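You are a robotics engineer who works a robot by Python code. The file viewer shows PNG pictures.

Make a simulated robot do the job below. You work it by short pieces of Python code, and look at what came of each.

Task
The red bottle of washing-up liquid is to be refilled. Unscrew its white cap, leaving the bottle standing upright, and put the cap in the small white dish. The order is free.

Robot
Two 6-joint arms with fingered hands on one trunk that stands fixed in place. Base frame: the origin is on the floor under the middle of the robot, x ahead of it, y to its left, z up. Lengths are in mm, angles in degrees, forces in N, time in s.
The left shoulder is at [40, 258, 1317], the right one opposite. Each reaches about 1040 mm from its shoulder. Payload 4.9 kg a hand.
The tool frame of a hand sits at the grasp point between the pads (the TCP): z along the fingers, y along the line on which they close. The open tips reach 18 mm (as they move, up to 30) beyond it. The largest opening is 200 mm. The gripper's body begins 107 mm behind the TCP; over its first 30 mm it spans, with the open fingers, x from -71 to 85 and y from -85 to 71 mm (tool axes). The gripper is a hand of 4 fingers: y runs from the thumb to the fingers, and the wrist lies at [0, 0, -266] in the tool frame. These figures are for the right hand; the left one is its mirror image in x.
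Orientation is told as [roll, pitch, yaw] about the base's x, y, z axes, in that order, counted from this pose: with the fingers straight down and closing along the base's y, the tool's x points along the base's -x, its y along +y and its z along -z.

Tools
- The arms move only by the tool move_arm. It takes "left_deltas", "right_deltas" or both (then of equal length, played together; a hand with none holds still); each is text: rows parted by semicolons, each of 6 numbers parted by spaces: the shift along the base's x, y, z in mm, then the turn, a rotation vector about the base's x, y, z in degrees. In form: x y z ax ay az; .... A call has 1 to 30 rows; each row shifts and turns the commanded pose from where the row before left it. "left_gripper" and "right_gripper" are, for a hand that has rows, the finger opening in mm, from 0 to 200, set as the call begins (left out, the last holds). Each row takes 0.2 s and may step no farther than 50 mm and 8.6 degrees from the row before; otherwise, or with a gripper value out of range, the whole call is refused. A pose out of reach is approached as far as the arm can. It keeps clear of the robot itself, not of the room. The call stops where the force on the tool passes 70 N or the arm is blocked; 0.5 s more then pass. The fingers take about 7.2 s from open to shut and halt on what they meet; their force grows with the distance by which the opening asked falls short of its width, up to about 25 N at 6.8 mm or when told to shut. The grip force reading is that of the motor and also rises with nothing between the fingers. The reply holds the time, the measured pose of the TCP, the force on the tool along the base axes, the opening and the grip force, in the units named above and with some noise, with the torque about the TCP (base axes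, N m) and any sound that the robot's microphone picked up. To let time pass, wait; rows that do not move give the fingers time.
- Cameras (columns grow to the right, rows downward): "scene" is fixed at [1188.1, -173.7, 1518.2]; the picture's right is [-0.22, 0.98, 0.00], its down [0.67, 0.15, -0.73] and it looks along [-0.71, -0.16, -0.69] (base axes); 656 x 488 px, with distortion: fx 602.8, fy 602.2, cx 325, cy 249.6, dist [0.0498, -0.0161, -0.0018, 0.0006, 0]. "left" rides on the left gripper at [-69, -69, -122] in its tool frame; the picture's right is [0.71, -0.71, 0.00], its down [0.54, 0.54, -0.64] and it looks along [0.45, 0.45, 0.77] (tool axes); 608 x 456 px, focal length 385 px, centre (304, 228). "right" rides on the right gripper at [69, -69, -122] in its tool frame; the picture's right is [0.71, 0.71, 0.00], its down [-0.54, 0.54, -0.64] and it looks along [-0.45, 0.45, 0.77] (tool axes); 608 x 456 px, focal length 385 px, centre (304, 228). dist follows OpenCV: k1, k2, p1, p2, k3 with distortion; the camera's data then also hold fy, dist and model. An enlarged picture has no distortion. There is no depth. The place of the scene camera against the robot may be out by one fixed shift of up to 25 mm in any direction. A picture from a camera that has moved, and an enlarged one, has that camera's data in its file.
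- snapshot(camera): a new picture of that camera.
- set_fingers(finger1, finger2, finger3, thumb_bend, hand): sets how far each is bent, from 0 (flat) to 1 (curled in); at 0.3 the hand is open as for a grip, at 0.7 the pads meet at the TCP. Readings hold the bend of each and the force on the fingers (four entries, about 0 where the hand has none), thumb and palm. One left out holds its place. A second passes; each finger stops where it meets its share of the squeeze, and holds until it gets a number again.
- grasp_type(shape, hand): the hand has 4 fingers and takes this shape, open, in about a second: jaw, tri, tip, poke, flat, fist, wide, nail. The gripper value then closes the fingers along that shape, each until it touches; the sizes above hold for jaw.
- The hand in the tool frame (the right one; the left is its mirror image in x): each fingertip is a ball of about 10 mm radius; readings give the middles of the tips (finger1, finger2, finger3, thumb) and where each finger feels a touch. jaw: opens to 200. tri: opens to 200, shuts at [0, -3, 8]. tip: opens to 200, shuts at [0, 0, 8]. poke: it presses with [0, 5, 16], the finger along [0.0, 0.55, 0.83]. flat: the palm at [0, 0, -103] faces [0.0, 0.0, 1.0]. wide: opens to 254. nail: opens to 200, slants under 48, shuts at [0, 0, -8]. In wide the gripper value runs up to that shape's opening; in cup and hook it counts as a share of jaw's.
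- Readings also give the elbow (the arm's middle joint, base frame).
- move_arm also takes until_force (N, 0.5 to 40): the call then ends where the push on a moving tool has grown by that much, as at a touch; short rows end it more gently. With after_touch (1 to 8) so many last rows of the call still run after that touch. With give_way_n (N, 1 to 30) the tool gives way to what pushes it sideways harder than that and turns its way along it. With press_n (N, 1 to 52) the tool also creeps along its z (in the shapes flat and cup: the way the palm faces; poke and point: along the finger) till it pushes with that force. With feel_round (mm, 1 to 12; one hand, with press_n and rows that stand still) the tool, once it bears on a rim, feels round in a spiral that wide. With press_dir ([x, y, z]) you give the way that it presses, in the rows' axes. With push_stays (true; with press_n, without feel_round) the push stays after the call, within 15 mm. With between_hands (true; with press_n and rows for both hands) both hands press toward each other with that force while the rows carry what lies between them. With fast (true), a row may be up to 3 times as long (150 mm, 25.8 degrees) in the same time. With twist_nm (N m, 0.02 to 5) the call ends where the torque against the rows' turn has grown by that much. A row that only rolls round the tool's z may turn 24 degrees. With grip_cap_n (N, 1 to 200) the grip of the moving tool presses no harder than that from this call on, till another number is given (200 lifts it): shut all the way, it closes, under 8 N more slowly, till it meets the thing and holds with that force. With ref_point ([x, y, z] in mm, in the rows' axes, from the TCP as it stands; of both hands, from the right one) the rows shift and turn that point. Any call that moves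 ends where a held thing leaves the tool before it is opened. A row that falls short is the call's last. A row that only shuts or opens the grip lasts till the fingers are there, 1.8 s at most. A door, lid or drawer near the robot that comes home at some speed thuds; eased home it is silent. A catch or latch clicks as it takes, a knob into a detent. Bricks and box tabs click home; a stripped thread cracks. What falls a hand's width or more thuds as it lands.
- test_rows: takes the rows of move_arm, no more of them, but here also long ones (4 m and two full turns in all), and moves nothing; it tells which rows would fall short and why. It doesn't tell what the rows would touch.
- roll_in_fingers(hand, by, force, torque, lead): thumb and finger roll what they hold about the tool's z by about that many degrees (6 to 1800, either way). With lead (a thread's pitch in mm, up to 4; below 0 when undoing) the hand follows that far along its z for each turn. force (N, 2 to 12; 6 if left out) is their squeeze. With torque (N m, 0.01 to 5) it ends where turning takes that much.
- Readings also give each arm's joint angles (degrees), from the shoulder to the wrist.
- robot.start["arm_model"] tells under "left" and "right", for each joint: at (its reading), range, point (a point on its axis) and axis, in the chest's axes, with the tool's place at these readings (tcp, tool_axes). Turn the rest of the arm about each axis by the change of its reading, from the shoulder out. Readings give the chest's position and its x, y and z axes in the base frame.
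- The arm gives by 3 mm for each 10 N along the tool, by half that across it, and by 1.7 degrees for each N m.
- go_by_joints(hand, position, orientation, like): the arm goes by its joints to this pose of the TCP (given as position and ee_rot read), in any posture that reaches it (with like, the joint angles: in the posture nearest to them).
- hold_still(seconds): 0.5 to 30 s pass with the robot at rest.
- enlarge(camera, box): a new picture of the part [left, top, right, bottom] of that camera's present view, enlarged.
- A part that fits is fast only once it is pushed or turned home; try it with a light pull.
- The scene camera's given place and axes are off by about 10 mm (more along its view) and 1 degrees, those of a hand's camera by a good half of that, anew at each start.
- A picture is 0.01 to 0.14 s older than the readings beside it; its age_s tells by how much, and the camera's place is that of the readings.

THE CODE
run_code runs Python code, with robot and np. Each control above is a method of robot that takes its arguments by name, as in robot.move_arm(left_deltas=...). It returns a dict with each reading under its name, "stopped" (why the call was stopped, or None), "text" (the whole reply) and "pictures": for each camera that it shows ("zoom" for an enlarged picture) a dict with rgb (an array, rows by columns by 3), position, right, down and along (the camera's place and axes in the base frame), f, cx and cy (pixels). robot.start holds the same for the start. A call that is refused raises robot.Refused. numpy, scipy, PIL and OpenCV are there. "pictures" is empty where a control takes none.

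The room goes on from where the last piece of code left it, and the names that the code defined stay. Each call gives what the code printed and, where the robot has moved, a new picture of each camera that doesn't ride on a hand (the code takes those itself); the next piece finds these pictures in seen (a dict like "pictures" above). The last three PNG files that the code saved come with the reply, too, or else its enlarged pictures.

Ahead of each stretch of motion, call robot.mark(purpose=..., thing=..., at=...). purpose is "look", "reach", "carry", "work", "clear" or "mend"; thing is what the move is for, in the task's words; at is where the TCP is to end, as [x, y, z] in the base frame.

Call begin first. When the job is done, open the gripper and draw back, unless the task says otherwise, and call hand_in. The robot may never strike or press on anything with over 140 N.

Request:
begin()

```text
The code runs in /workdir/runs/start0.
time_s: 0.0
left_position: [737.0, -36.0, 1166.0]
left_ee_rot: [-0.1, -0.1, -22.2]
left_force: [0.3, 0.1, -0.7]
left_torque: [-0.02, -0.03, 0.01]
left_opening: 199.8
left_gripper_force: 0.0
left_shape: jaw
left_bend: [0.3, 0.3, 0.3, 0.3]
left_finger forces: [0.1, 0.0, 0.1, 0.0, 0.1, 0.0]
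left_fingertips: [[-110.5, 0.1, 8.2], [0.7, 111.0, 7.5], [109.6, -0.1, 7.7], [0.6, -109.5, 7.9]]
left_joint angles: [83.9, -23.3, 0.0, 27.6, 118.6, 146.4, -148.8]
left_elbow: [384.4, 108.9, 1314.2]
right_position: [503.5, -572.4, 1150.3]
right_ee_rot: [0.0, 0.1, -22.2]
right_force: [0.2, -0.6, 0.2]
right_torque: [0.02, 0.02, 0.0]
right_opening: 199.9
right_gripper_force: 0.1
right_shape: jaw
right_bend: [0.3, 0.3, 0.3, 0.3]
right_finger forces: [0.0, 0.1, 0.0, 0.1, 0.0, 0.0]
right_fingertips: [[109.6, -0.4, 8.2], [0.5, 109.0, 8.6], [-109.2, -0.6, 8.4], [0.2, -110.4, 8.0]]
right_joint angles: [-12.2, 121.7, 0.0, 95.1, 147.1, -89.6, -36.9]
right_elbow: [112.6, -575.1, 1502.0]
chest position: [0.6, -0.7, 1316.5]
chest axes: [[1.0, 0.0, 0.0], [0.0, 1.0, 0.0], [0.0, 0.0, 1.0]]
at 0 s; pictures: scene
```

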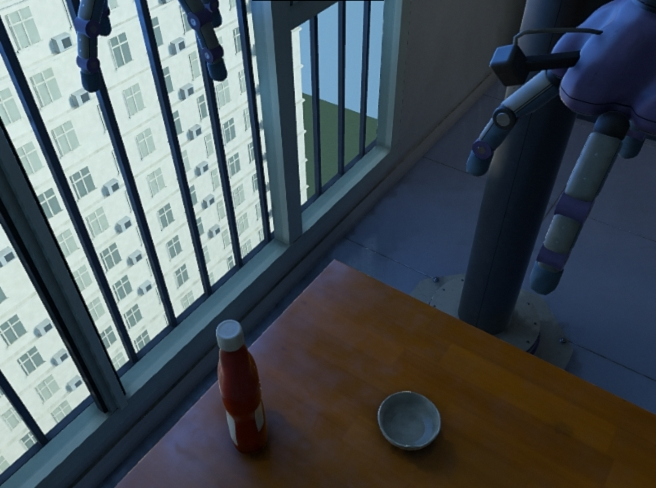

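```python
from PIL import Image
import json
print({k:v for k,v in robot.start.items() if k not in('pictures','text')})
P={}
for c in ['scene','left','right']:
    r=robot.snapshot(camera=c)
    p=r['pictures'][c]; P[c]=p
    print(c,{k:v for k,v in p.items() if k!='rgb'})
    Image.fromarray(p['rgb']).resize((p['rgb'].shape[1]*2,p['rgb'].shape[0]*2),Image.LANCZOS).save(c+'.png')
```

```text
{'stopped': None, 'time_s': 0.0, 'left_position': [737.0, -36.0, 1166.0], 'left_ee_rot': [-0.1, -0.1, -22.2], 'left_force': [0.3, 0.1, -0.7], 'left_torque': [-0.02, -0.03, 0.01], 'left_opening': 199.8, 'left_gripper_force': 0.0, 'left_shape': 'jaw', 'left_bend': [0.3, 0.3, 0.3, 0.3], 'left_finger forces': [0.1, 0.0, 0.1, 0.0, 0.1, 0.0], 'left_fingertips': [[-110.5, 0.1, 8.2], [0.7, 111.0, 7.5], [109.6, -0.1, 7.7], [0.6, -109.5, 7.9]], 'left_joint angles': [83.9, -23.3, 0.0, 27.6, 118.6, 146.4, -148.8], 'left_elbow': [384.4, 108.9, 1314.2], 'right_position': [503.5, -572.4, 1150.3], 'right_ee_rot': [0.0, 0.1, -22.2], 'right_force': [0.2, -0.6, 0.2], 'right_torque': [0.02, 0.02, 0.0], 'right_opening': 199.9, 'right_gripper_force': 0.1, 'right_shape': 'jaw', 'right_bend': [0.3, 0.3, 0.3, 0.3], 'right_finger forces': [0.0, 0.1, 0.0, 0.1, 0.0, 0.0], 'right_fingertips': [[109.6, -0.4, 8.2], [0.5, 109.0, 8.6], [-109.2, -0.6, 8.4], [0.2, -110.4, 8.0]], 'right_joint angles': [-12.2, 121.7, 0.0, 95.1, 147.1, -89.6, -36.9], 'right_elbow': [112.6, -575.1, 1502.0], 'chest position': [0.6, -0.7, 1316.5], 'chest axes': [[1.0, 0.0, 0.0], [0.0, 1.0, 0.0], [0.0, 0.0, 1.0]], 'arm_model': {'left': {'at': [83.91, -23.34, 0.0, 27.63, 118.58, 146.37, -148.78], 'range': [[-66.0, 170.0], [-23.0, 147.0], [0.0, 0.0], [2.0, 144.0], [-164.0, 164.0], [-164.0, 164.0], [-172.0, 172.0]], 'point': [[40.0, 181.6, 0.0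], [40.0, 258.1, 0.0], [142.2, 213.7, -10.9], [384.2, 110.3, -3.8], [504.2, 59.6, 13.6], [736.4, -35.4, 114.9], [736.4, -35.4, 59.9]], 'axis': [[0.0, -1.0, 0.0], [0.1062, 0.0, 0.9943], [0.0, 0.0, 0.0], [-0.3939, -0.9182, 0.0421], [-0.8581, 0.351, -0.3747], [-0.5165, 0.6956, 0.4995], [-0.0004, 0.0007, 1.0]], 'slides': [False, False, False, False, False, False, False], 'tcp': [736.5, -35.6, -150.8], 'tool_axes': [[-0.926, 0.3775, -0.0006], [0.3775, 0.926, -0.0005], [0.0004, -0.0007, -1.0]]}, 'right': {'at': [-12.15, 121.7, 0.0, 95.14, 147.05, -89.57, -36.88], 'range': [[-66.0, 170.0], [-23.0, 147.0], [0.0, 0.0], [2.0, 144.0], [-164.0, 164.0], [-164.0, 164.0], [-172.0, 172.0]], 'point': [[40.0, -181.7, 0.0], [40.0, -258.1, 0.0], [52.4, -353.4, 57.5], [113.3, -575.6, 184.8], [242.5, -593.7, 168.4], [503.2, -573.0, 99.2], [503.2, -573.0, 44.2]], 'axis': [[0.0, -1.0, 0.0], [-0.9776, 0.0, 0.2105], [0.0, 0.0, 0.0], [0.1791, 0.5255, 0.8318], [0.9637, 0.0763, -0.2557], [0.4451, -0.7428, -0.5002], [0.0001, 0.0001, -1.0]], 'slides': [False, False, False, False, False, False, False], 'tcp': [503.2, -573.0, -166.5], 'tool_axes': [[-0.9259, 0.3778, 0.0], [0.3778, 0.9259, 0.0001], [0.0001, 0.0001, -1.0]]}}}
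scene {'position': array([1188.1, -173.7, 1518.2]), 'right': array([-0.219 ,  0.9757,  0.    ]), 'down': array([ 0.6705,  0.1505, -0.7265]), 'along': array([-0.7089, -0.1591, -0.6872]), 'f': 602.8, 'cx': 325.0, 'cy': 249.6, 'fy': 602.2, 'dist': array([ 0.0498, -0.0161, -0.0018,  0.0006,  0.    ]), 'model': 'radial', 'age_s': 0.114}
left {'position': array([ 773.3, -125.8, 1287.6]), 'right': array([-9.216e-01, -3.881e-01, -5.000e-04]), 'down': array([-0.2977,  0.7058,  0.6428]), 'along': array([-0.2491,  0.5925, -0.7661]), 'f': 385.0, 'cx': 304.0, 'cy': 228.0, 'age_s': 0.129}
right {'position': array([ 413.5, -611.2, 1273.2]), 'right': array([-0.3871,  0.9221,  0.    ]), 'down': array([0.7061, 0.2964, 0.6431]), 'along': array([ 0.5929,  0.249 , -0.7658]), 'f': 385.0, 'cx': 304.0, 'cy': 228.0, 'age_s': 0.121}
at 0 s; pictures: scene.png, left.png, right.png
```

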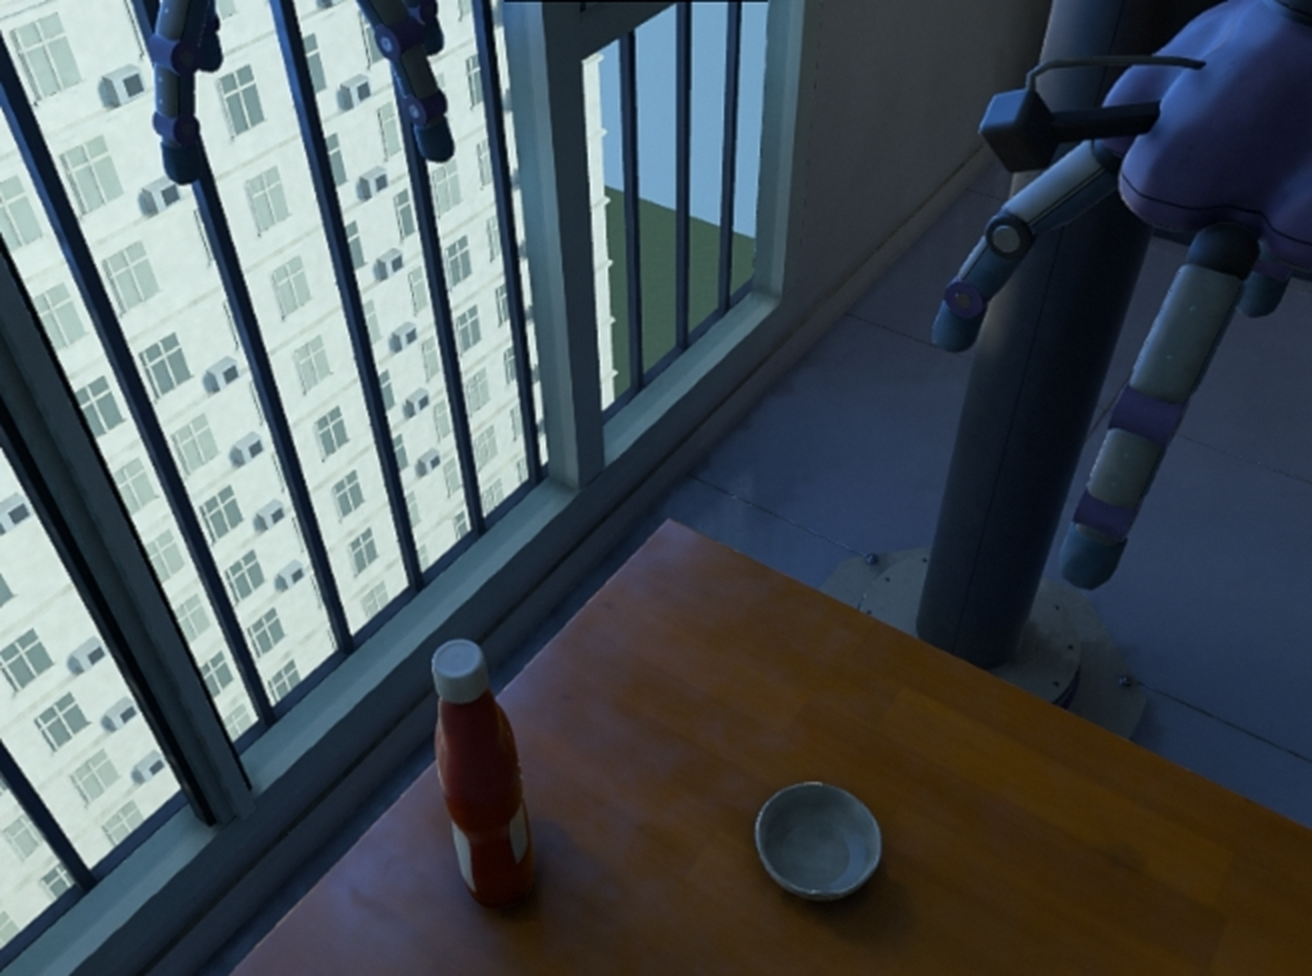

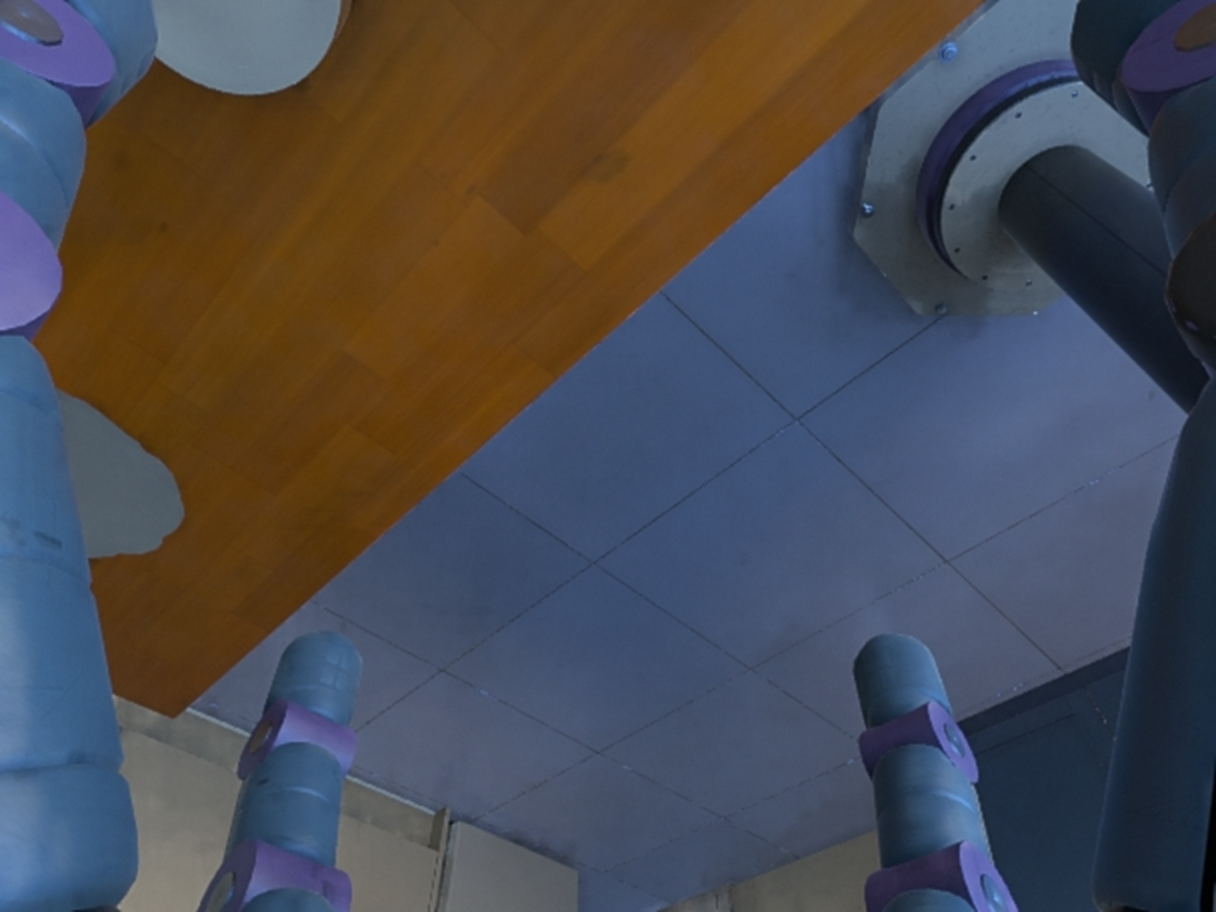

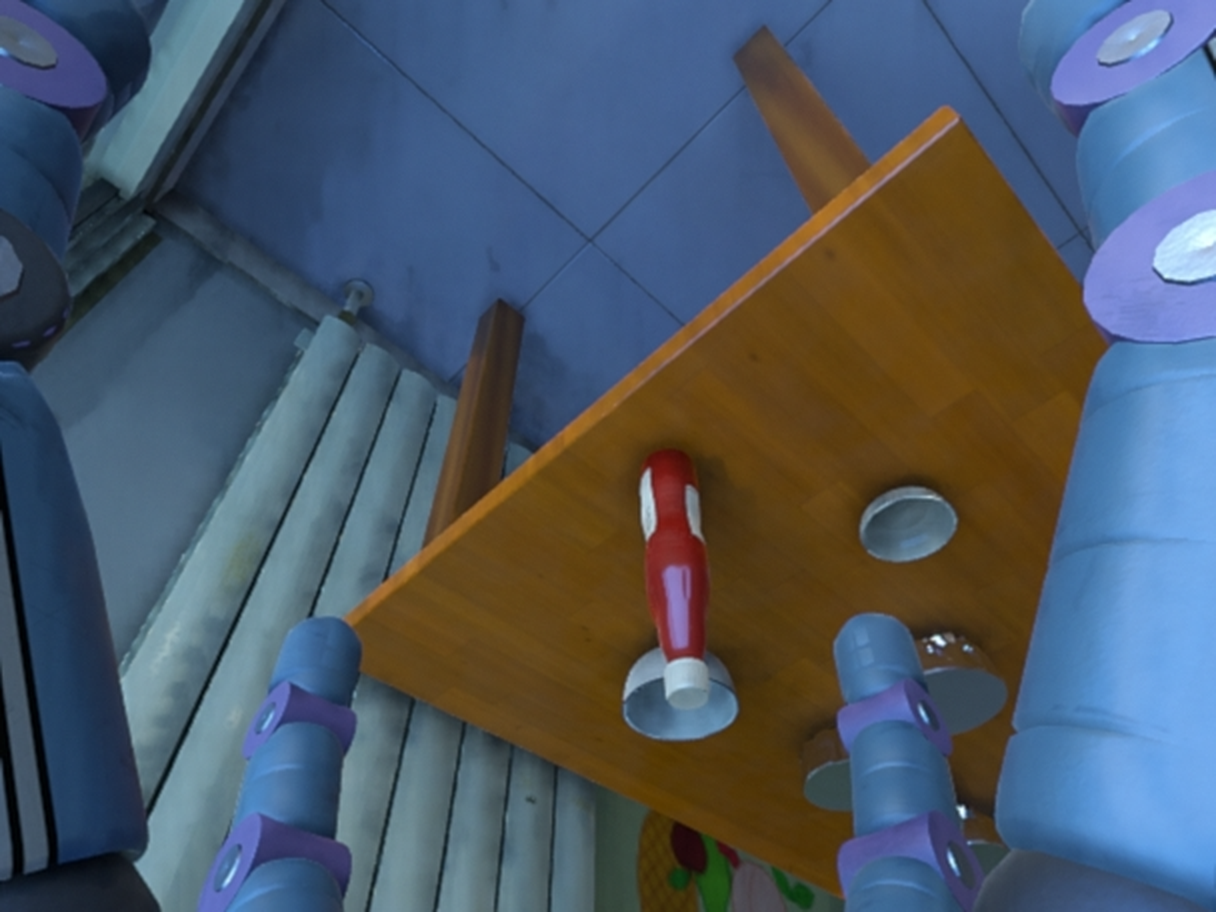

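```python
import cv2
def zoom(cam,box,name,gain=1.0):
    r=robot.enlarge(camera=cam,box=box); p=r['pictures']['zoom']
    im=np.clip(255*(p['rgb']/255.)**(1/gain),0,255).astype(np.uint8)
    Image.fromarray(im).save(name+'.png')
    print(name,p['rgb'].shape,{k:v for k,v in p.items() if k!='rgb'})
    return p
Z1=zoom('scene',[160,305,320,465],'z1',1.6)
Z2=zoom('right',[260,210,420,380],'z2',1.2)
Z3=zoom('right',[380,220,540,456],'z3',1.2)
```

```text
z1 (489, 656, 3) {'position': array([1188.1, -173.7, 1518.2]), 'right': array([-0.219 ,  0.9757,  0.    ]), 'down': array([ 0.6705,  0.1505, -0.7265]), 'along': array([-0.7089, -0.1591, -0.6872]), 'f': 1848.6, 'cx': 587.9, 'cy': -169.9, 'age_s': 0.114}
z2 (456, 608, 3) {'position': array([ 413.5, -611.2, 1273.2]), 'right': array([-0.3871,  0.9221,  0.    ]), 'down': array([0.7061, 0.2964, 0.6431]), 'along': array([ 0.5929,  0.249 , -0.7658]), 'f': 1032.8, 'cx': 207.4, 'cy': 48.3, 'age_s': 0.121}
z3 (456, 608, 3) {'position': array([ 413.5, -611.2, 1273.2]), 'right': array([-0.3871,  0.9221,  0.    ]), 'down': array([0.7061, 0.2964, 0.6431]), 'along': array([ 0.5929,  0.249 , -0.7658]), 'f': 744.0, 'cx': 20.6, 'cy': 15.5, 'age_s': 0.121}
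at 0 s; pictures: z1.png, z2.png, z3.png
```

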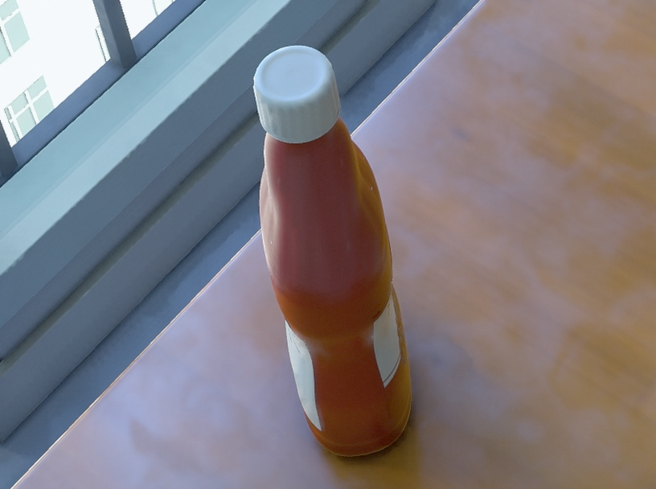

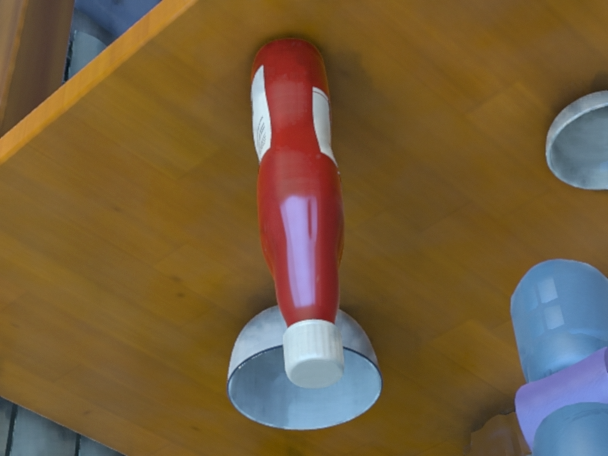

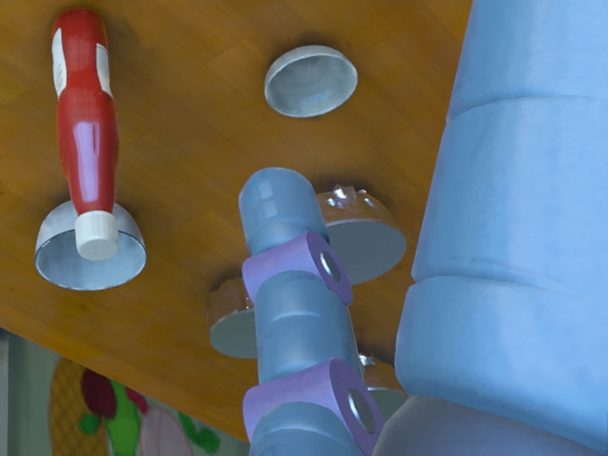

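```python
from scipy.spatial.transform import Rotation as Rot
np.set_printoptions(precision=1,suppress=True)
def ray(p,u,v):
    if 'dist' in p and p.get('dist') is not None:
        K=np.array([[p['f'],0,p['cx']],[0,p.get('fy',p['f']),p['cy']],[0,0,1]])
        x,y=cv2.undistortPoints(np.array([[[u,v]]],float),K,np.array(p['dist'])).ravel()
    else:
        x,y=(u-p['cx'])/p['f'],(v-p['cy'])/p['f']
    d=np.array(p['along'])+x*np.array(p['right'])+y*np.array(p['down'])
    return np.array(p['position'],float),d/np.linalg.norm(d)
def proj(p,X):
    d=np.array(X,float)-p['position']; z=d@p['along']; x=d@p['right']/z; y=d@p['down']/z
    if p.get('dist') is not None:
        k1,k2,p1,p2,k3=p['dist']; r2=x*x+y*y; s=1+k1*r2+k2*r2*r2
        x,y=x*s+2*p1*x*y+p2*(r2+2*x*x), y*s+p1*(r2+2*y*y)+2*p2*x*y
    return np.array([p['cx']+p['f']*x,p['cy']+p.get('fy',p['f'])*y])
def tri(*rays):
    A=np.zeros((3,3));b=np.zeros(3)
    for o,d in rays:
        M=np.eye(3)-np.outer(d,d);A+=M;b+=M@o
    X=np.linalg.solve(A,b)
    return X,[round(float(np.linalg.norm(np.cross(X-o,d))),1) for o,d in rays]
def onz(p,u,v,z):
    o,d=ray(p,u,v); return o+d*(z-o[2])/d[2]
print('cap top',tri(ray(Z1,293,73),ray(Z2,315,373)))
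print('dish',tri(ray(P['scene'],409,420),ray(Z3,311.5,85)))
print('corner',tri(ray(P['scene'],334,259.5),ray(P['right'],479,59)))
def Rof(rpy):
    return Rot.from_euler('xyz',rpy,degrees=True).as_matrix()@np.diag([-1,1,-1])
S=robot.start
for h in ['left','right']:
    R=Rof(S[h+'_ee_rot']); 
    for t in S[h+'_fingertips']:
        X=np.array(S[h+'_position'])+R@np.array(t); print(h,X,proj(P['scene'],X))
Z4=zoom('scene',[360,380,460,460],'z4',1.6)
Z5=zoom('scene',[50,0,250,110],'z5',1.6)
Z6=zoom('scene',[440,120,656,310],'z6',1.6)
```

```text
cap top (array([ 798. , -381.7,  990.1]), [10.4, 10.4])
dish (array([ 752.4, -168.2,  797.3]), [12.2, 12.2])
corner (array([ 456.2, -337.6,  773.3]), [17.6, 17.6])
left [ 839.4  -77.7 1158. ] [540.2 302.9]
left [ 778.3   67.  1158.3] [724.3 277.3]
left [ 635.5    5.3 1158.1] [620.6 167.5]
left [ 695.1 -137.2 1158.3] [472.1 184.5]
right [ 401.9 -531.4 1142.3] [201.9  35.1]
right [ 544.2 -471.3 1141.7] [206.3  88.2]
right [ 604.4 -614.2 1141.7] [77.3 98.4]
right [ 461.6 -674.5 1142.3] [89.2 42.4]
z4 (489, 656, 3) {'position': array([1188.1, -173.7, 1518.2]), 'right': array([-0.2,  1. ,  0. ]), 'down': array([ 0.7,  0.2, -0.7]), 'along': array([-0.7, -0.2, -0.7]), 'f': 3701.0, 'cx': -191.6, 'cy': -799.0, 'age_s': 0.114}
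z5 (489, 656, 3) {'position': array([1188.1, -173.7, 1518.2]), 'right': array([-0.2,  1. ,  0. ]), 'down': array([ 0.7,  0.2, -0.7]), 'along': array([-0.7, -0.2, -0.7]), 'f': 2002.0, 'cx': 902.7, 'cy': 820.9, 'age_s': 0.114}
z6 (489, 656, 3) {'position': array([1188.1, -173.7, 1518.2]), 'right': array([-0.2,  1. ,  0. ]), 'down': array([ 0.7,  0.2, -0.7]), 'along': array([-0.7, -0.2, -0.7]), 'f': 1555.7, 'cx': -200.4, 'cy': 332.7, 'age_s': 0.114}
at 0 s; pictures: z4.png, z5.png, z6.png
```

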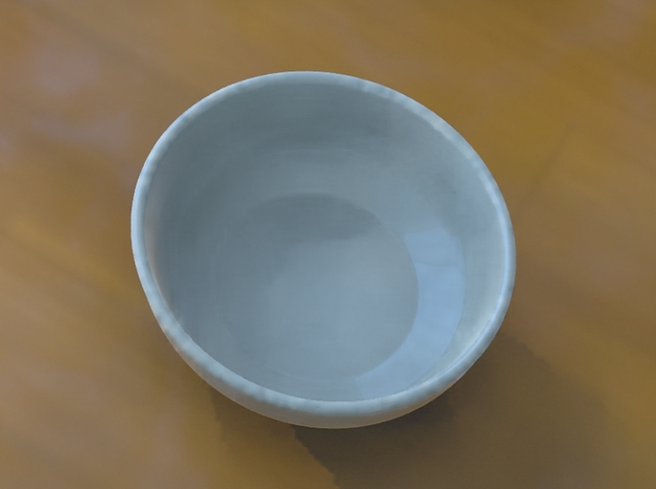

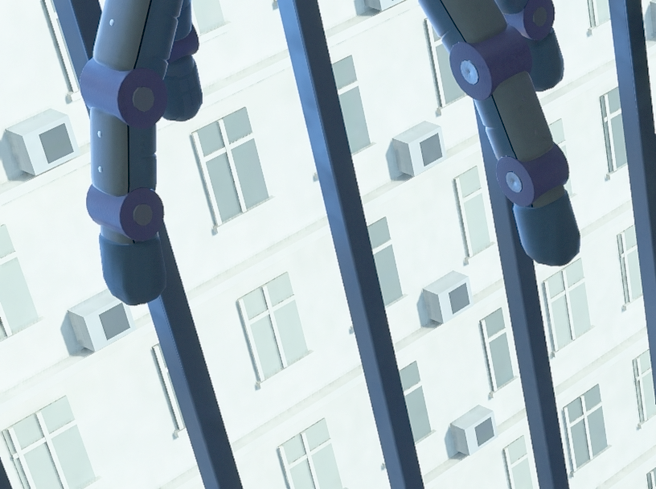

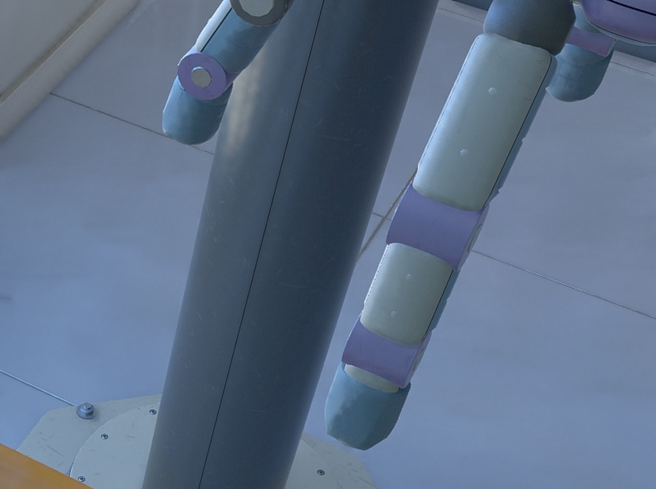

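```python
from scipy.optimize import least_squares
np.set_printoptions(precision=2,suppress=True)
def corr(p,x,Rt=None):
    q=dict(p); t=np.array(x[:3]); w=np.radians(x[3:6])
    if Rt is not None: t=Rt@t; w=Rt@w
    Rm=Rot.from_rotvec(w).as_matrix()
    q['position']=np.array(p['position'])+t
    for k in['right','down','along']: q[k]=Rm@np.array(p[k])
    return q
tips={h:[np.array(S[h+'_position'])+Rof(S[h+'_ee_rot'])@np.array(t) for t in S[h+'_fingertips']] for h in['left','right']}
RR0=Rof(S['right_ee_rot']);RL0=Rof(S['left_ee_rot'])
known=[('s',Z5,tips['right'][2],(133,276)),('s',Z5,tips['right'][1],(553,239)),('s',Z5,tips['right'][3],(179,98)),('s',Z5,tips['right'][0],(540,68)),
('s',Z6,tips['left'][0],(362,414)),('s',Z6,tips['left'][3],(190,117)),('s',Z6,tips['left'][2],(573,75)),
('r',P['right'],tips['right'][2],(161,330)),('r',P['right'],tips['right'][1],(437,328)),
('l',P['left'],tips['left'][1],(160.5,337)),('l',P['left'],tips['left'][2],(447,338))]
for c,p,X,uv in known: print(c,proj(p,X),uv)
ZA=zoom('scene',[305,240,365,285],'za',1.6)
ZB=zoom('right',[440,30,520,90],'zb',1.2)
ZC=zoom('scene',[400,255,590,385],'zc',1.8)
```

```text
s [ 88.64 324.4 ] (133, 276)
s [510.61 287.96] (553, 239)
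s [129.24 141.67] (179, 98)
s [497.12 114.47] (540, 68)
s [351.38 469.97] (362, 414)
s [177.61 165.29] (190, 117)
s [552.77 123.88] (573, 75)
r [165.51 317.09] (161, 330)
r [445.72 316.91] (437, 328)
l [159.89 321.49] (160.5, 337)
l [442.88 319.72] (447, 338)
za (489, 656, 3) {'position': array([1188.1, -173.7, 1518.2]), 'right': array([-0.22,  0.98,  0.  ]), 'down': array([ 0.67,  0.15, -0.73]), 'along': array([-0.71, -0.16, -0.69]), 'f': 6540.2, 'cx': 219.4, 'cy': 104.0, 'age_s': 0.114}
zb (456, 608, 3) {'position': array([ 413.5, -611.2, 1273.2]), 'right': array([-0.39,  0.92,  0.  ]), 'down': array([0.71, 0.3 , 0.64]), 'along': array([ 0.59,  0.25, -0.77]), 'f': 2926.3, 'cx': -1033.6, 'cy': 1504.8, 'age_s': 0.121}
zc (489, 656, 3) {'position': array([1188.1, -173.7, 1518.2]), 'right': array([-0.22,  0.98,  0.  ]), 'down': array([ 0.67,  0.15, -0.73]), 'along': array([-0.71, -0.16, -0.69]), 'f': 2106.9, 'cx': -261.6, 'cy': -1.5, 'age_s': 0.114}
at 0 s; pictures: za.png, zb.png, zc.png
```

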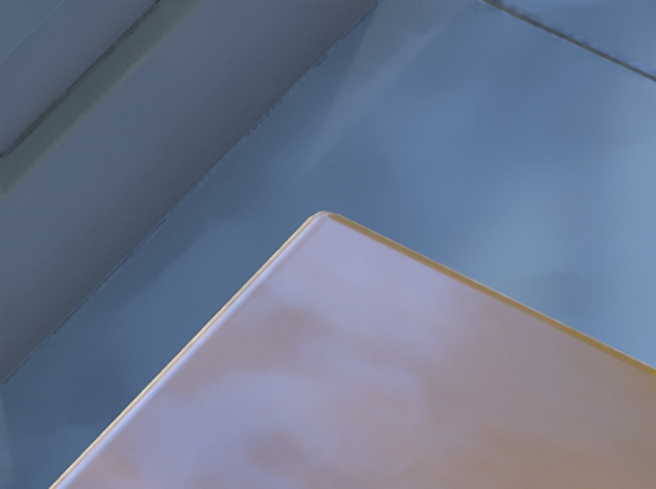

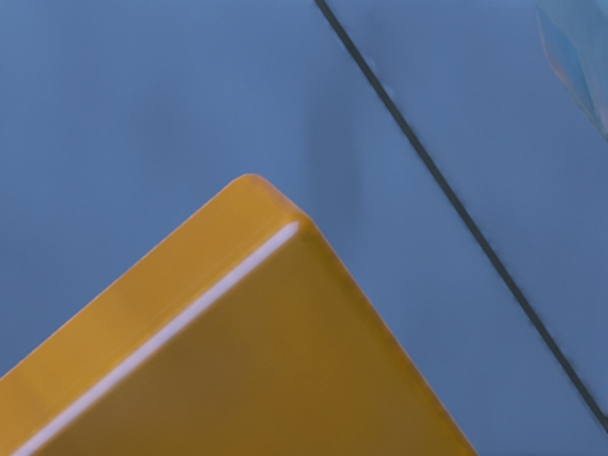

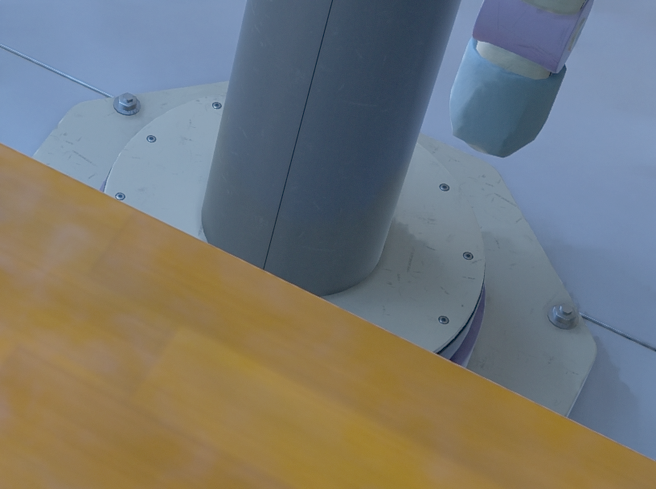

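```python
pts={'cap':[('s',Z1,(293,73)),('r',Z2,(315,373.5))],
'dish':[('s',Z4,(323,243)),('r',Z3,(311.5,85))],
'corner':[('s',ZA,(324,212)),('r',ZB,(303,219))],
'bolt':[('s',ZC,(562,316)),('l',P['left'],(470,155))]}
def cam(c,p,x):
    return corr(p,x[0:6]) if c=='s' else corr(p,x[6:12],RR0) if c=='r' else corr(p,x[12:18],RL0)
def res(x):
    r=list(x[0:3]/15)+list(x[3:6]/0.8)+list(x[6:9]/4)+list(x[9:12]/.5)+list(x[12:15]/4)+list(x[15:18]/.5)+[x[18]/4]
    for c,p,X,uv in known:
        r+=list((proj(cam(c,p,x),X+[0,0,x[18]])-uv)/p['f']*np.linalg.norm(X-p['position'])/1.5)
    for i,(k,obs) in enumerate(pts.items()):
        X=x[19+3*i:22+3*i]
        for c,p,uv in obs: r+=list((proj(cam(c,p,x),X)-uv)/p['f']*np.linalg.norm(X-p['position'])/(1.0 if k!='bolt' else 3))
    return np.array(r)
x0=np.r_[np.zeros(19),np.concatenate([tri(*[ray(p,*uv) for c,p,uv in obs])[0] for obs in pts.values()])]
print(x0[19:])
sol=least_squares(res,x0);X0=sol.x
print(X0[:18].reshape(-1,6),X0[18],X0[19:].reshape(-1,3),res(X0),sep='\n')
print(np.sqrt(np.diag(np.linalg.inv(sol.jac.T@sol.jac)))[19:])
```

```text
[ 798.1  -381.68  990.29  752.14 -168.21  797.54  455.68 -336.55  772.89
   81.32  216.59  246.31]
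[[15.13  8.52  0.01 -0.52 -0.78  1.09]
 [ 6.09 -1.33 -0.03  0.05  0.51  0.16]
 [-3.53 -0.38  2.05  0.64 -0.83 -0.41]]
2.0176941199931604
[[ 811.05 -380.98  975.51]
 [ 759.53 -164.5   777.74]
 [ 456.35 -339.64  751.01]
 [  35.85  217.65  145.62]]
[ 1.01  0.57  0.   -0.65 -0.97  1.36  1.52 -0.33 -0.01  0.1   1.02  0.33
 -0.88 -0.1   0.51  1.29 -1.67 -0.83  0.5   1.26 -0.52 -0.85 -0.21 -0.51
 -0.24 -0.67  0.49 -0.23 -0.54  1.45  0.18 -0.38  0.87 -0.44 -0.17  0.48
 -0.17 -0.07  0.16 -0.18 -0.23 -0.14  0.03  0.14 -0.01  0.3  -0.16 -0.31
 -0.02 -0.35  0.2   0.31  0.02  0.47 -0.1   0.13 -0.46]
[ 2.04  1.58  3.57  3.02  1.4   5.25  3.27  1.64  4.78 55.08 20.96 71.5 ]
at 0 s; pictures: none, as the robot has not moved
```

```python
cs=lambda p:cam('s',p,X0); 
cr0=lambda p:cam('r',p,X0); cl0=lambda p:cam('l',p,X0)
TZ=751
print('base near scene',onz(cs(Z1),352,456,TZ+2),'base near right',onz(cr0(Z2),287,38,TZ+2))
print('tin1 top', tri(ray(cl0(P['left']),120,-2),ray(cr0(Z3),355,252)))
for z in (790,):
    print('tin1',[onz(cl0(P['left']),u,v,z) for u,v in [(80,30),(122,47),(160,30),(170,3)]])
    print('tin1r',[onz(cr0(Z3),u,v,z) for u,v in [(330,222),(365,219),(405,240),(390,270),(355,284)]])
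    print('tin2',[onz(cl0(P['left']),u,v,z) for u,v in [(32,196),(80,232),(92,258),(50,279)]])
    print('tin3',[onz(cr0(Z3),u,v,z) for u,v in [(210,337),(250,308),(250,358)]])
print('bowl',[onz(cr0(Z2),u,v,810) for u,v in [(228,385),(382,385),(305,430)]])
print('table edge',[onz(cl0(P['left']),u,v,TZ) for u,v in [(490,0),(300,170),(87,358)]],onz(cr0(P['right']),175,312,TZ), onz(cs(P['scene']),655,415,TZ))
AM=S['arm_model']; CH=np.array([0,0,1317.])
def fk(h,q,full=False):
    m=AM[h]; R=np.eye(3); t=np.zeros(3); pts=[]
    for i in range(7):
        a=np.array(m['axis'][i]); p=np.array(m['point'][i]); pts.append(R@p+t+CH)
        if np.linalg.norm(a)<.5: continue
        Ri=Rot.from_rotvec(a/np.linalg.norm(a)*np.radians(q[i]-m['at'][i])).as_matrix()
        t=t+R@(p-Ri@p); R=R@Ri
    T=Rot.from_matrix(np.array(m['tool_axes']).T).as_matrix()
    out=(R@np.array(m['tcp'])+t+CH,R@T)
    return out+(pts,) if full else out
IDX=[0,1,3,4,5,6]
def ik(h,p,R,q0):
    rg=np.array(AM[h]['range'])[IDX]
    def f(x):
        q=np.zeros(7);q[IDX]=x;pp,RR=fk(h,q)
        return np.r_[pp-p,300*Rot.from_matrix(RR@R.T).as_rotvec()]
    s=least_squares(f,np.clip(np.array(q0,float)[IDX],rg[:,0]+.01,rg[:,1]-.01),bounds=(rg[:,0],rg[:,1]))
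    q=np.zeros(7);q[IDX]=s.x
    return q,round(float(np.linalg.norm(s.fun)),1)
np.set_printoptions(precision=1,suppress=True)
qL=S['left_joint angles'];qR=S['right_joint angles']
for xy in [(720,-10),(700,0),(680,0),(680,20),(660,30),(640,40)]:
    print(xy,ik('left',np.array([*xy,972]),RL0,qL))
Z7=zoom('scene',[195,360,295,460],'z7',1.8)
Z8=zoom('right',[300,215,380,300],'z8',1.3)
Z9=zoom('right',[300,280,380,360],'z9',1.3)
```

```text
base near scene [ 846.67 -368.98  753.  ] base near right [ 776.22 -397.3   753.  ]
tin1 top (array([933.35,  12.99, 808.74]), [0.9, 0.9])
tin1 [array([977.94,  71.31, 790.  ]), array([930.47,  71.06, 790.  ]), array([891.83,  34.25, 790.  ]), array([886.42,   1.89, 790.  ])]
tin1r [array([918.46, -25.79, 790.  ]), array([899.4 ,   6.36, 790.  ]), array([914.6 ,  74.67, 790.  ]), array([970.34, 100.6 , 790.  ]), array([1010.94,   82.02,  790.  ])]
tin2 [array([1032.9 ,  350.11,  790.  ]), array([960.03, 397.67, 790.  ]), array([937.01, 452.73, 790.  ]), array([1004.69,  540.38,  790.  ])]
tin3 [array([1188.33,  -11.64,  790.  ]), array([1106.08,   -4.35,  790.  ]), array([1217.87,   70.35,  790.  ])]
bowl [array([1076.13, -310.91,  810.  ]), array([1029.84, -196.86,  810.  ]), array([1113.53, -224.33,  810.  ])]
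table edge [array([ 540.9 , -143.72,  751.  ]), array([659.9 , 163.57, 751.  ]), array([935.12, 860.31, 751.  ])] [1126.22 -606.98  751.  ] [655.03 166.13 751.  ]
(720, -10) (array([  58.2,  -23. ,    0. ,   45.2,  118.9,  133.4, -144.8]), 3.6)
(700, 0) (array([  53.6,  -23. ,    0. ,   53.4,  112.6,  140.7, -152.1]), 9.6)
(680, 0) (array([  50.8,  -23. ,    0. ,   58.3,  108.3,  146.4, -157.5]), 20.3)
(680, 20) (array([  48.3,  -23. ,    0. ,   62.8,  103.7,  149.2, -161.8]), 9.7)
(660, 30) (array([  44.8,  -23. ,    0. ,   69.1,   96.4,  156.7, -170.2]), 14.4)
(640, 40) (array([  41.7,  -23. ,    0. ,   73.4,   94.5,  158. , -172. ]), 22.6)
z7 (489, 656, 3) {'position': array([1188.1, -173.7, 1518.2]), 'right': array([-0.2,  1. ,  0. ]), 'down': array([ 0.7,  0.2, -0.7]), 'along': array([-0.7, -0.2, -0.7]), 'f': 2960.2, 'cx': 719.7, 'cy': -541.6, 'age_s': 0.114}
z8 (456, 608, 3) {'position': array([ 413.5, -611.2, 1273.2]), 'right': array([-0.4,  0.9,  0. ]), 'down': array([0.7, 0.3, 0.6]), 'along': array([ 0.6,  0.2, -0.8]), 'f': 2065.6, 'cx': 110.9, 'cy': 69.7, 'age_s': 0.121}
z9 (456, 608, 3) {'position': array([ 413.5, -611.2, 1273.2]), 'right': array([-0.4,  0.9,  0. ]), 'down': array([0.7, 0.3, 0.6]), 'along': array([ 0.6,  0.2, -0.8]), 'f': 2194.7, 'cx': 98.8, 'cy': -296.4, 'age_s': 0.121}
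at 0 s; pictures: z7.png, z8.png, z9.png
```

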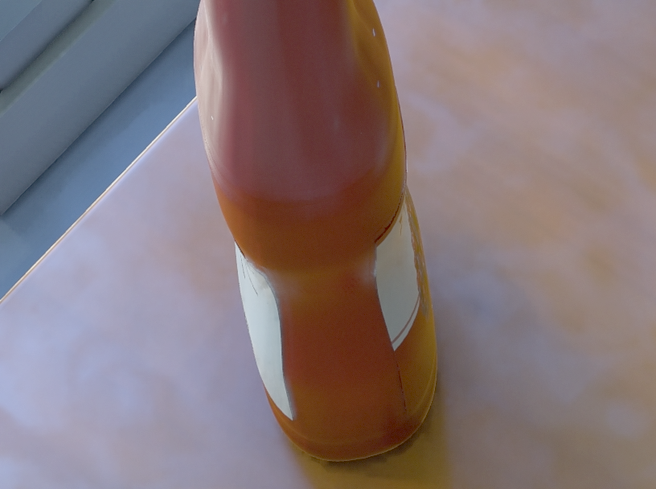

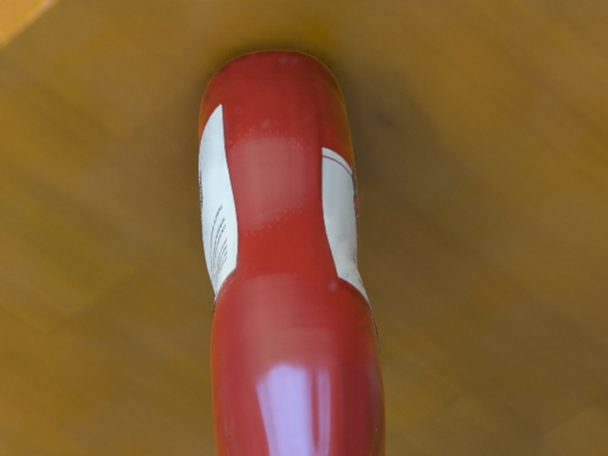

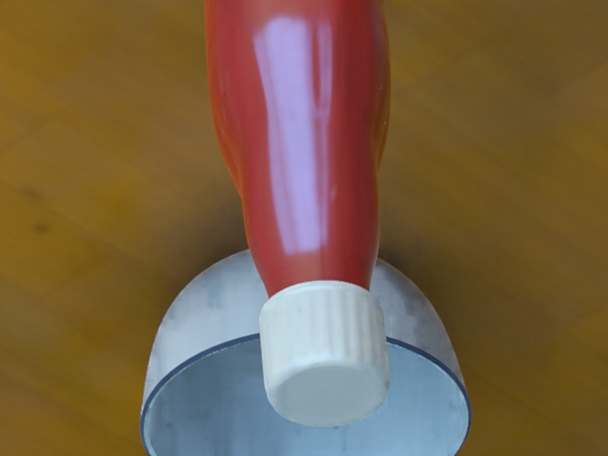

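```python
B0=np.array([811.2,-382.0]); az0=25
def onplane(p,u,v,n,X):
    o,d=ray(p,u,v); return o+d*((X-o)@n)/(d@n)
n=np.array([np.cos(np.radians(az0)),np.sin(np.radians(az0)),0]); lat=np.array([-n[1],n[0],0]); Xc=np.r_[B0,TZ]
for Z,rows in [(cr0(Z8),[(110,201,347),(160,198,357),(220,202,358),(280,212,364),(340,212,379),(400,213,384),(450,216,384)]),(cr0(Z9),[(60,207,390),(120,215,389),(170,231,379),(220,244,378),(270,258,375),(320,260,383),(380,264,390)])]:
    for v,a,b in rows:
        A=onplane(Z,a,v,n,Xc)-Xc;Bb=onplane(Z,b,v,n,Xc)-Xc
        print(round((A[2]+Bb[2])/2),round(A@lat,1),round(Bb@lat,1),round((Bb-A)@lat,1))
def Rside(az,pitch):
    a,p=np.radians([az,pitch]); z=np.array([np.cos(p)*np.cos(a),np.cos(p)*np.sin(a),-np.sin(p)])
    l=np.array([-np.sin(a),np.cos(a),0]); dn=np.cross(l,z)
    if dn[2]>0: dn=-dn
    x=(dn+l)/2**.5; y=np.cross(z,x)
    assert np.allclose((x-y)/2**.5,dn)
    return np.c_[x,y,z]
Rg=Rside(25,25); print('turn',np.degrees(Rot.from_matrix(Rg@RR0.T).as_rotvec()))
q=qR
for s in np.linspace(0,1,6):
    Rm=Rot.from_rotvec(s*Rot.from_matrix(Rg@RR0.T).as_rotvec()).as_matrix()@RR0
    p=np.array(S['right_position'])*(1-s)+s*np.array([700,-434,890]); q,e=ik('right',p,Rm,q); print(q,e)
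q,e=ik('right',np.array([797,-389,846]),Rg,q);print('grasp',q,e)
for az in (35,45,55):
    q2,e=ik('right',np.array([735,15,846])-15*np.array([np.cos(np.radians(az)),np.sin(np.radians(az)),0]),Rside(az,25),q);print('work',az,q2,e,fk('right',q2,True)[2][3],fk('right',q2,True)[2][5])
for xy in [(735,0),(735,15),(745,0),(750,-10),(740,10)]:
    print(xy,ik('left',np.array([*xy,978]),RL0,qL),ik('left',np.array([*xy,1030]),RL0,qL))
ZD=zoom('scene',[470,10,610,110],'zd',2.0)
print(proj(cs(ZD),P['left']['position']),np.linalg.norm(P['left']['position']-cs(ZD)['position'])/ZD['f'])
```

```text
-12 -21.4 28.2 49.6
14 -23.4 29.1 52.6
42 -23.2 26.7 49.9
69 -21.2 25.9 47.1
94 -22.3 27.9 50.2
118 -23.0 26.8 49.9
137 -23.0 24.8 47.8
120 -23.2 26.9 50.1
141 -22.0 24.4 46.4
158 -18.6 20.0 38.6
174 -16.1 18.1 34.2
189 -13.4 15.8 29.2
204 -13.9 16.2 30.1
221 -13.9 16.1 30.1
turn [ 26.3 -59.5   1.9]
[-12.4 122.    0.   95.1 147.3 -89.4 -37. ] 0.0
[-12.  113.1   0.   99.7 134.9 -72.8 -40.1] 0.0
[-15.9 106.1   0.  102.4 123.6 -53.4 -45.7] 0.0
[-30.6 111.5   0.  101.9 132.1 -21.5 -69.1] 0.0
[-52.  125.7   0.   96.8  75.9  23.4 -25.7] 0.0
[-66.  136.2   0.   92.1  92.7  48.4 -46.6] 30.6
grasp [-66.  147.    0.   88.6 101.5  42.2 -39.9] 104.7
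work 35 [-61.5 147.    0.  114.6  91.3  60.8 -62.1] 285.5 [ 330.7 -461.3 1437.6] [ 409.8 -387.5 1053.3]
work 45 [-62.  147.    0.  112.   84.1  60.4 -60. ] 278.6 [ 331.6 -461.3 1435.2] [ 422.6 -396.6 1051.9]
work 55 [-62.3 147.    0.  109.5  76.7  60.5 -57.8] 276.5 [ 332.4 -461.3 1433.3] [ 435.8 -405.9 1051.7]
(735, 0) (array([  61.1,  -21.8,    0. ,   41.4,  121.9,  130.9, -143.1]), 0.0) (array([  64.4,  -22. ,    0. ,   43.1,  116.4,  139.8, -149.2]), 0.0)
(735, 15) (array([  59.9,  -20.8,    0. ,   44. ,  120.4,  133. , -145.8]), 0.0) (array([  63.2,  -21.1,    0. ,   45.6,  114.6,  142.2, -152.3]), 0.0)
(745, 0) (array([  64.4,  -21.1,    0. ,   35.8,  126. ,  126.8, -139.8]), 0.0) (array([  67.4,  -21.3,    0. ,   37.9,  121.2,  135.3, -145.3]), 0.0)
(750, -10) (array([  67.7,  -21.3,    0. ,   29.8,  129.8,  122.3, -135.8]), 0.0) (array([  70.4,  -21.6,    0. ,   32.4,  125.3,  130.8, -141. ]), 0.0)
(740, 10) (array([  61.7,  -20.8,    0. ,   40.7,  122.8,  130.4, -143.4]), 0.0) (array([  64.9,  -21.1,    0. ,   42.4,  117.4,  139.3, -149.4]), 0.0)
zd (489, 656, 3) {'position': array([1188.1, -173.7, 1518.2]), 'right': array([-0.2,  1. ,  0. ]), 'down': array([ 0.7,  0.2, -0.7]), 'along': array([-0.7, -0.2, -0.7]), 'f': 2870.6, 'cx': -682.5, 'cy': 1135.9, 'age_s': 0.114}
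[224.8 379.2] 0.17050755161071024
at 0 s; pictures: zd.png
```

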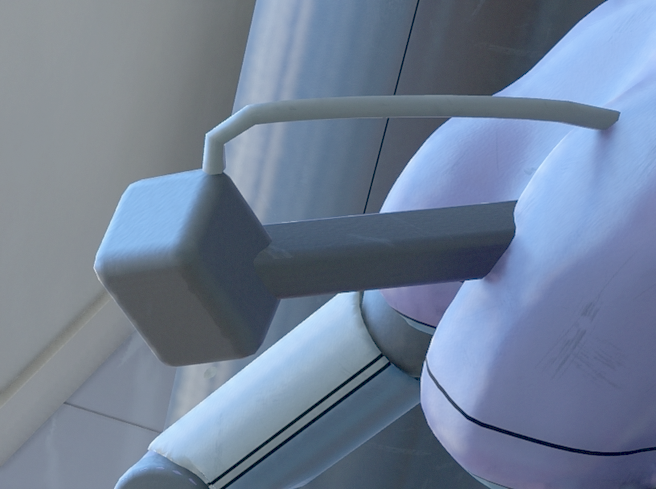

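```python
wn=np.array([np.sin(np.radians(22)),np.cos(np.radians(22)),0])
for uv in [(420,148),(490,85),(385,185)]:
    X=onz(cs(P['scene']),*uv,0);print('wall foot',X,X@wn)
for uv in [(140,5),(85,98)]:
    X=onz(cr0(P['right']),*uv,0);print('wall foot r',X,X@wn)
print('table edge',np.array([456,-340,0])@wn,'elbow',np.array(S['right_elbow'])@wn,'thumb',tips['right'][3]@wn)
rng=np.random.default_rng(0)
def allik(h,p,R,n=40):
    rg=np.array(AM[h]['range']);out=[]
    for i in range(n):
        q,e=ik(h,p,R,rng.uniform(rg[:,0],rg[:,1]))
        if e<1 and not any(np.abs(q-o).max()<2 for o in out): out.append(q)
    return out
u=lambda az:np.array([np.cos(np.radians(az)),np.sin(np.radians(az)),0])
Pg=np.r_[B0,846]-13*u(25)
Ppre=Pg-100*Rg[:,2]
print(Pg,Ppre)
for nm,p,R in [('pre',Ppre,Rg),('grasp',Pg,Rg)]+[('work%d'%a,np.array([740,10,846])-13*u(a),Rside(a,25)) for a in(25,35,45,55)]:
    for q in allik('right',p,R): print(nm,q,fk('right',q,True)[2][3])
```

```text
wall foot [-1029.1  -303.5     0. ] -666.8956988835956
wall foot [-1641.9   -37.2     0. ] -649.5999413618132
wall foot [-738.8 -407.7    0. ] -654.7897674865023
wall foot r [ 784.3 -959.7    0. ] -595.9726899146045
wall foot r [ 1135.1 -1092.6     0. ] -587.8499021439266
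table edge -144.42190395505185 elbow -491.0427323427278 thumb -452.50419910665437
[ 799.4 -387.5  846. ] [ 717.3 -425.8  888.3]
pre [   5.9   36.7    0.    83.5 -109.5   44.1   71.7] [ 103.2 -481.  1022.6]
pre [  5.9  36.7   0.   83.5  93.4 -44.1 -85.4] [ 103.2 -481.1 1022.7]
grasp [ 21.1  23.6   0.   63.8  87.9 -46.9 -95.5] [ 193.9 -407.4 1009.8]
grasp [  21.1   23.6    0.    63.9 -116.6   46.9   60.1] [ 193.9 -407.3 1009.8]
work25 [  6.5 -21.4   0.   85.1  27.6 -40.7 -77.7] [ 111.9 -121.8  975.6]
work35 [   9.8  -15.7    0.    83.  -161.5   49.7   68.4] [ 133.6 -157.4  968.5]
work35 [  9.8 -15.6   0.   83.   44.5 -49.7 -85.6] [ 133.6 -157.5  968.5]
work45 [  14.2  -10.6    0.    78.6 -152.5   58.6   57. ] [ 162.  -189.7  969.5]
work45 [ 14.2 -10.5   0.   78.6  58.9 -58.6 -91.6] [ 162.  -189.8  969.5]
work55 [ 19.8  -6.5   0.   71.8  71.2 -67.8 -97. ] [ 196.2 -215.6  979.2]
work55 [  19.8   -6.5    0.    71.8 -146.    67.8   45.8] [ 196.1 -215.5  979.2]
at 0 s; pictures: none, as the robot has not moved
```

```python
HP=np.array([[120,0,18],[-120,0,18],[0,120,18],[0,-120,18],[85,-85,-135]],float)
def simpath(h,qa,qb,n=11):
    pa=fk(h,qa)[0];pb=fk(h,qb)[0];d=(pb-pa)/np.linalg.norm(pb-pa)
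    for s in np.linspace(0,1,n):
        q=np.array(qa)*(1-s)+np.array(qb)*s; p,R,pts=fk(h,q,True); H=p+HP@R.T
        print(round(s,1),'tcp',p,'z',R[:,2],'wall elb %.0f wr %.0f hand %.0f'%(pts[3]@wn,pts[5]@wn,(H@wn).min()),'minz %.0f'%H[:,2].min(),'dev %.0f'%np.linalg.norm(np.cross(p-pa,d)))
for qb in allik('right',Ppre,Rg):
    print(qb);simpath('right',qR,qb)
def rowstr(rows): return '; '.join(' '.join('%.3f'%v for v in r) for r in rows)
rv=np.degrees(Rot.from_matrix(Rg@RR0.T).as_rotvec())
print(robot.test_rows(right_deltas=rowstr([np.r_[Ppre-S['right_position'],rv]]))['text'])
ZE=zoom('right',[0,0,240,260],'ze',1.5)
ZF=zoom('scene',[0,0,430,488],'zf',1.8)
```

```text
[  5.9  36.7   0.   83.5  93.4 -44.1 -85.4]
0.0 tcp [ 503.1 -573.1 1150.2] z [-0.  0. -1.] wall elb -491 wr -343 hand -463 minz 1132 dev 0
0.1 tcp [ 520.3 -583.9 1122.5] z [ 0.1  0.1 -1. ] wall elb -520 wr -378 hand -464 minz 1091 dev 23
0.2 tcp [ 538.4 -590.2 1093.4] z [ 0.2  0.2 -1. ] wall elb -542 wr -406 hand -460 minz 1049 dev 43
0.3 tcp [ 557.6 -591.6 1063.3] z [ 0.3  0.2 -0.9] wall elb -554 wr -426 hand -464 minz 1009 dev 59
0.4 tcp [ 577.8 -587.4 1032.9] z [ 0.4  0.3 -0.9] wall elb -558 wr -437 hand -460 minz 970 dev 70
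0.5 tcp [ 599.  -577.3 1002.8] z [ 0.5  0.3 -0.8] wall elb -553 wr -439 hand -447 minz 933 dev 76
0.6 tcp [ 621.3 -560.7  973.8] z [ 0.6  0.3 -0.7] wall elb -540 wr -431 hand -425 minz 898 dev 76
0.7 tcp [ 644.5 -537.4  946.8] z [ 0.7  0.4 -0.7] wall elb -518 wr -413 hand -394 minz 868 dev 69
0.8 tcp [ 668.5 -507.1  922.8] z [ 0.7  0.4 -0.6] wall elb -488 wr -386 hand -355 minz 841 dev 54
0.9 tcp [ 692.9 -469.8  902.9] z [ 0.8  0.4 -0.5] wall elb -451 wr -348 hand -307 minz 819 dev 31
1.0 tcp [ 717.3 -425.8  888.3] z [ 0.8  0.4 -0.4] wall elb -407 wr -302 hand -253 minz 804 dev 0
[   5.9   36.7    0.    83.5 -109.5   44.1   71.7]
0.0 tcp [ 503.1 -573.1 1150.2] z [-0.  0. -1.] wall elb -491 wr -343 hand -463 minz 1132 dev 0
0.1 tcp [ 557.9 -653.7 1132.8] z [ 0.2 -0.2 -1. ] wall elb -520 wr -378 hand -515 minz 1079 dev 98
0.2 tcp [ 609.8 -718.3 1133.3] z [ 0.5 -0.3 -0.8] wall elb -542 wr -406 hand -551 minz 1050 dev 180
0.3 tcp [ 654.  -758.2 1145.8] z [ 0.7 -0.4 -0.6] wall elb -554 wr -426 hand -567 minz 1046 dev 238
0.4 tcp [ 688.  -767.9 1160.3] z [ 0.8 -0.4 -0.4] wall elb -558 wr -437 hand -559 minz 1056 dev 268
0.5 tcp [ 711.9 -746.6 1165.7] z [ 0.9 -0.3 -0.2] wall elb -553 wr -439 hand -526 minz 1064 dev 269
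0.6 tcp [ 727.3 -698.7 1152.6] z [ 1.  -0.2 -0.1] wall elb -540 wr -431 hand -468 minz 1042 dev 245
0.7 tcp [ 735.5 -632.4 1115.5] z [ 1.  0. -0.] wall elb -518 wr -414 hand -393 minz 999 dev 201
0.8 tcp [ 736.9 -558.4 1054.6] z [ 1.   0.2 -0.1] wall elb -488 wr -386 hand -333 minz 947 dev 142
0.9 tcp [ 731.1 -486.9  975.5] z [ 0.9  0.3 -0.2] wall elb -451 wr -348 hand -290 minz 882 dev 74
1.0 tcp [ 717.3 -425.8  888.3] z [ 0.8  0.4 -0.4] wall elb -407 wr -302 hand -253 minz 804 dev 0
right hand would fall short: row 1 (row 1: joint 4 at its end (1 is at the shoulder); short by 134.0 mm and 23.0 degrees; another posture of the arm reaches the last pose)
right fingertips at the last pose, as now bent (base frame): [[662.0, -367.0, 815.0], [721.0, -340.0, 955.0], [786.0, -479.0, 955.0], [727.0, -508.0, 814.0]]
ze (456, 608, 3) {'position': array([ 413.5, -611.2, 1273.2]), 'right': array([-0.4,  0.9,  0. ]), 'down': array([0.7, 0.3, 0.6]), 'along': array([ 0.6,  0.2, -0.8]), 'f': 675.3, 'cx': 533.2, 'cy': 399.9, 'age_s': 0.121}
zf (489, 656, 3) {'position': array([1188.1, -173.7, 1518.2]), 'right': array([-0.2,  1. ,  0. ]), 'down': array([ 0.7,  0.2, -0.7]), 'along': array([-0.7, -0.2, -0.7]), 'f': 608.6, 'cx': 334.8, 'cy': 249.3, 'age_s': 0.114}
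at 0 s; pictures: scene, ze.png, zf.png
```

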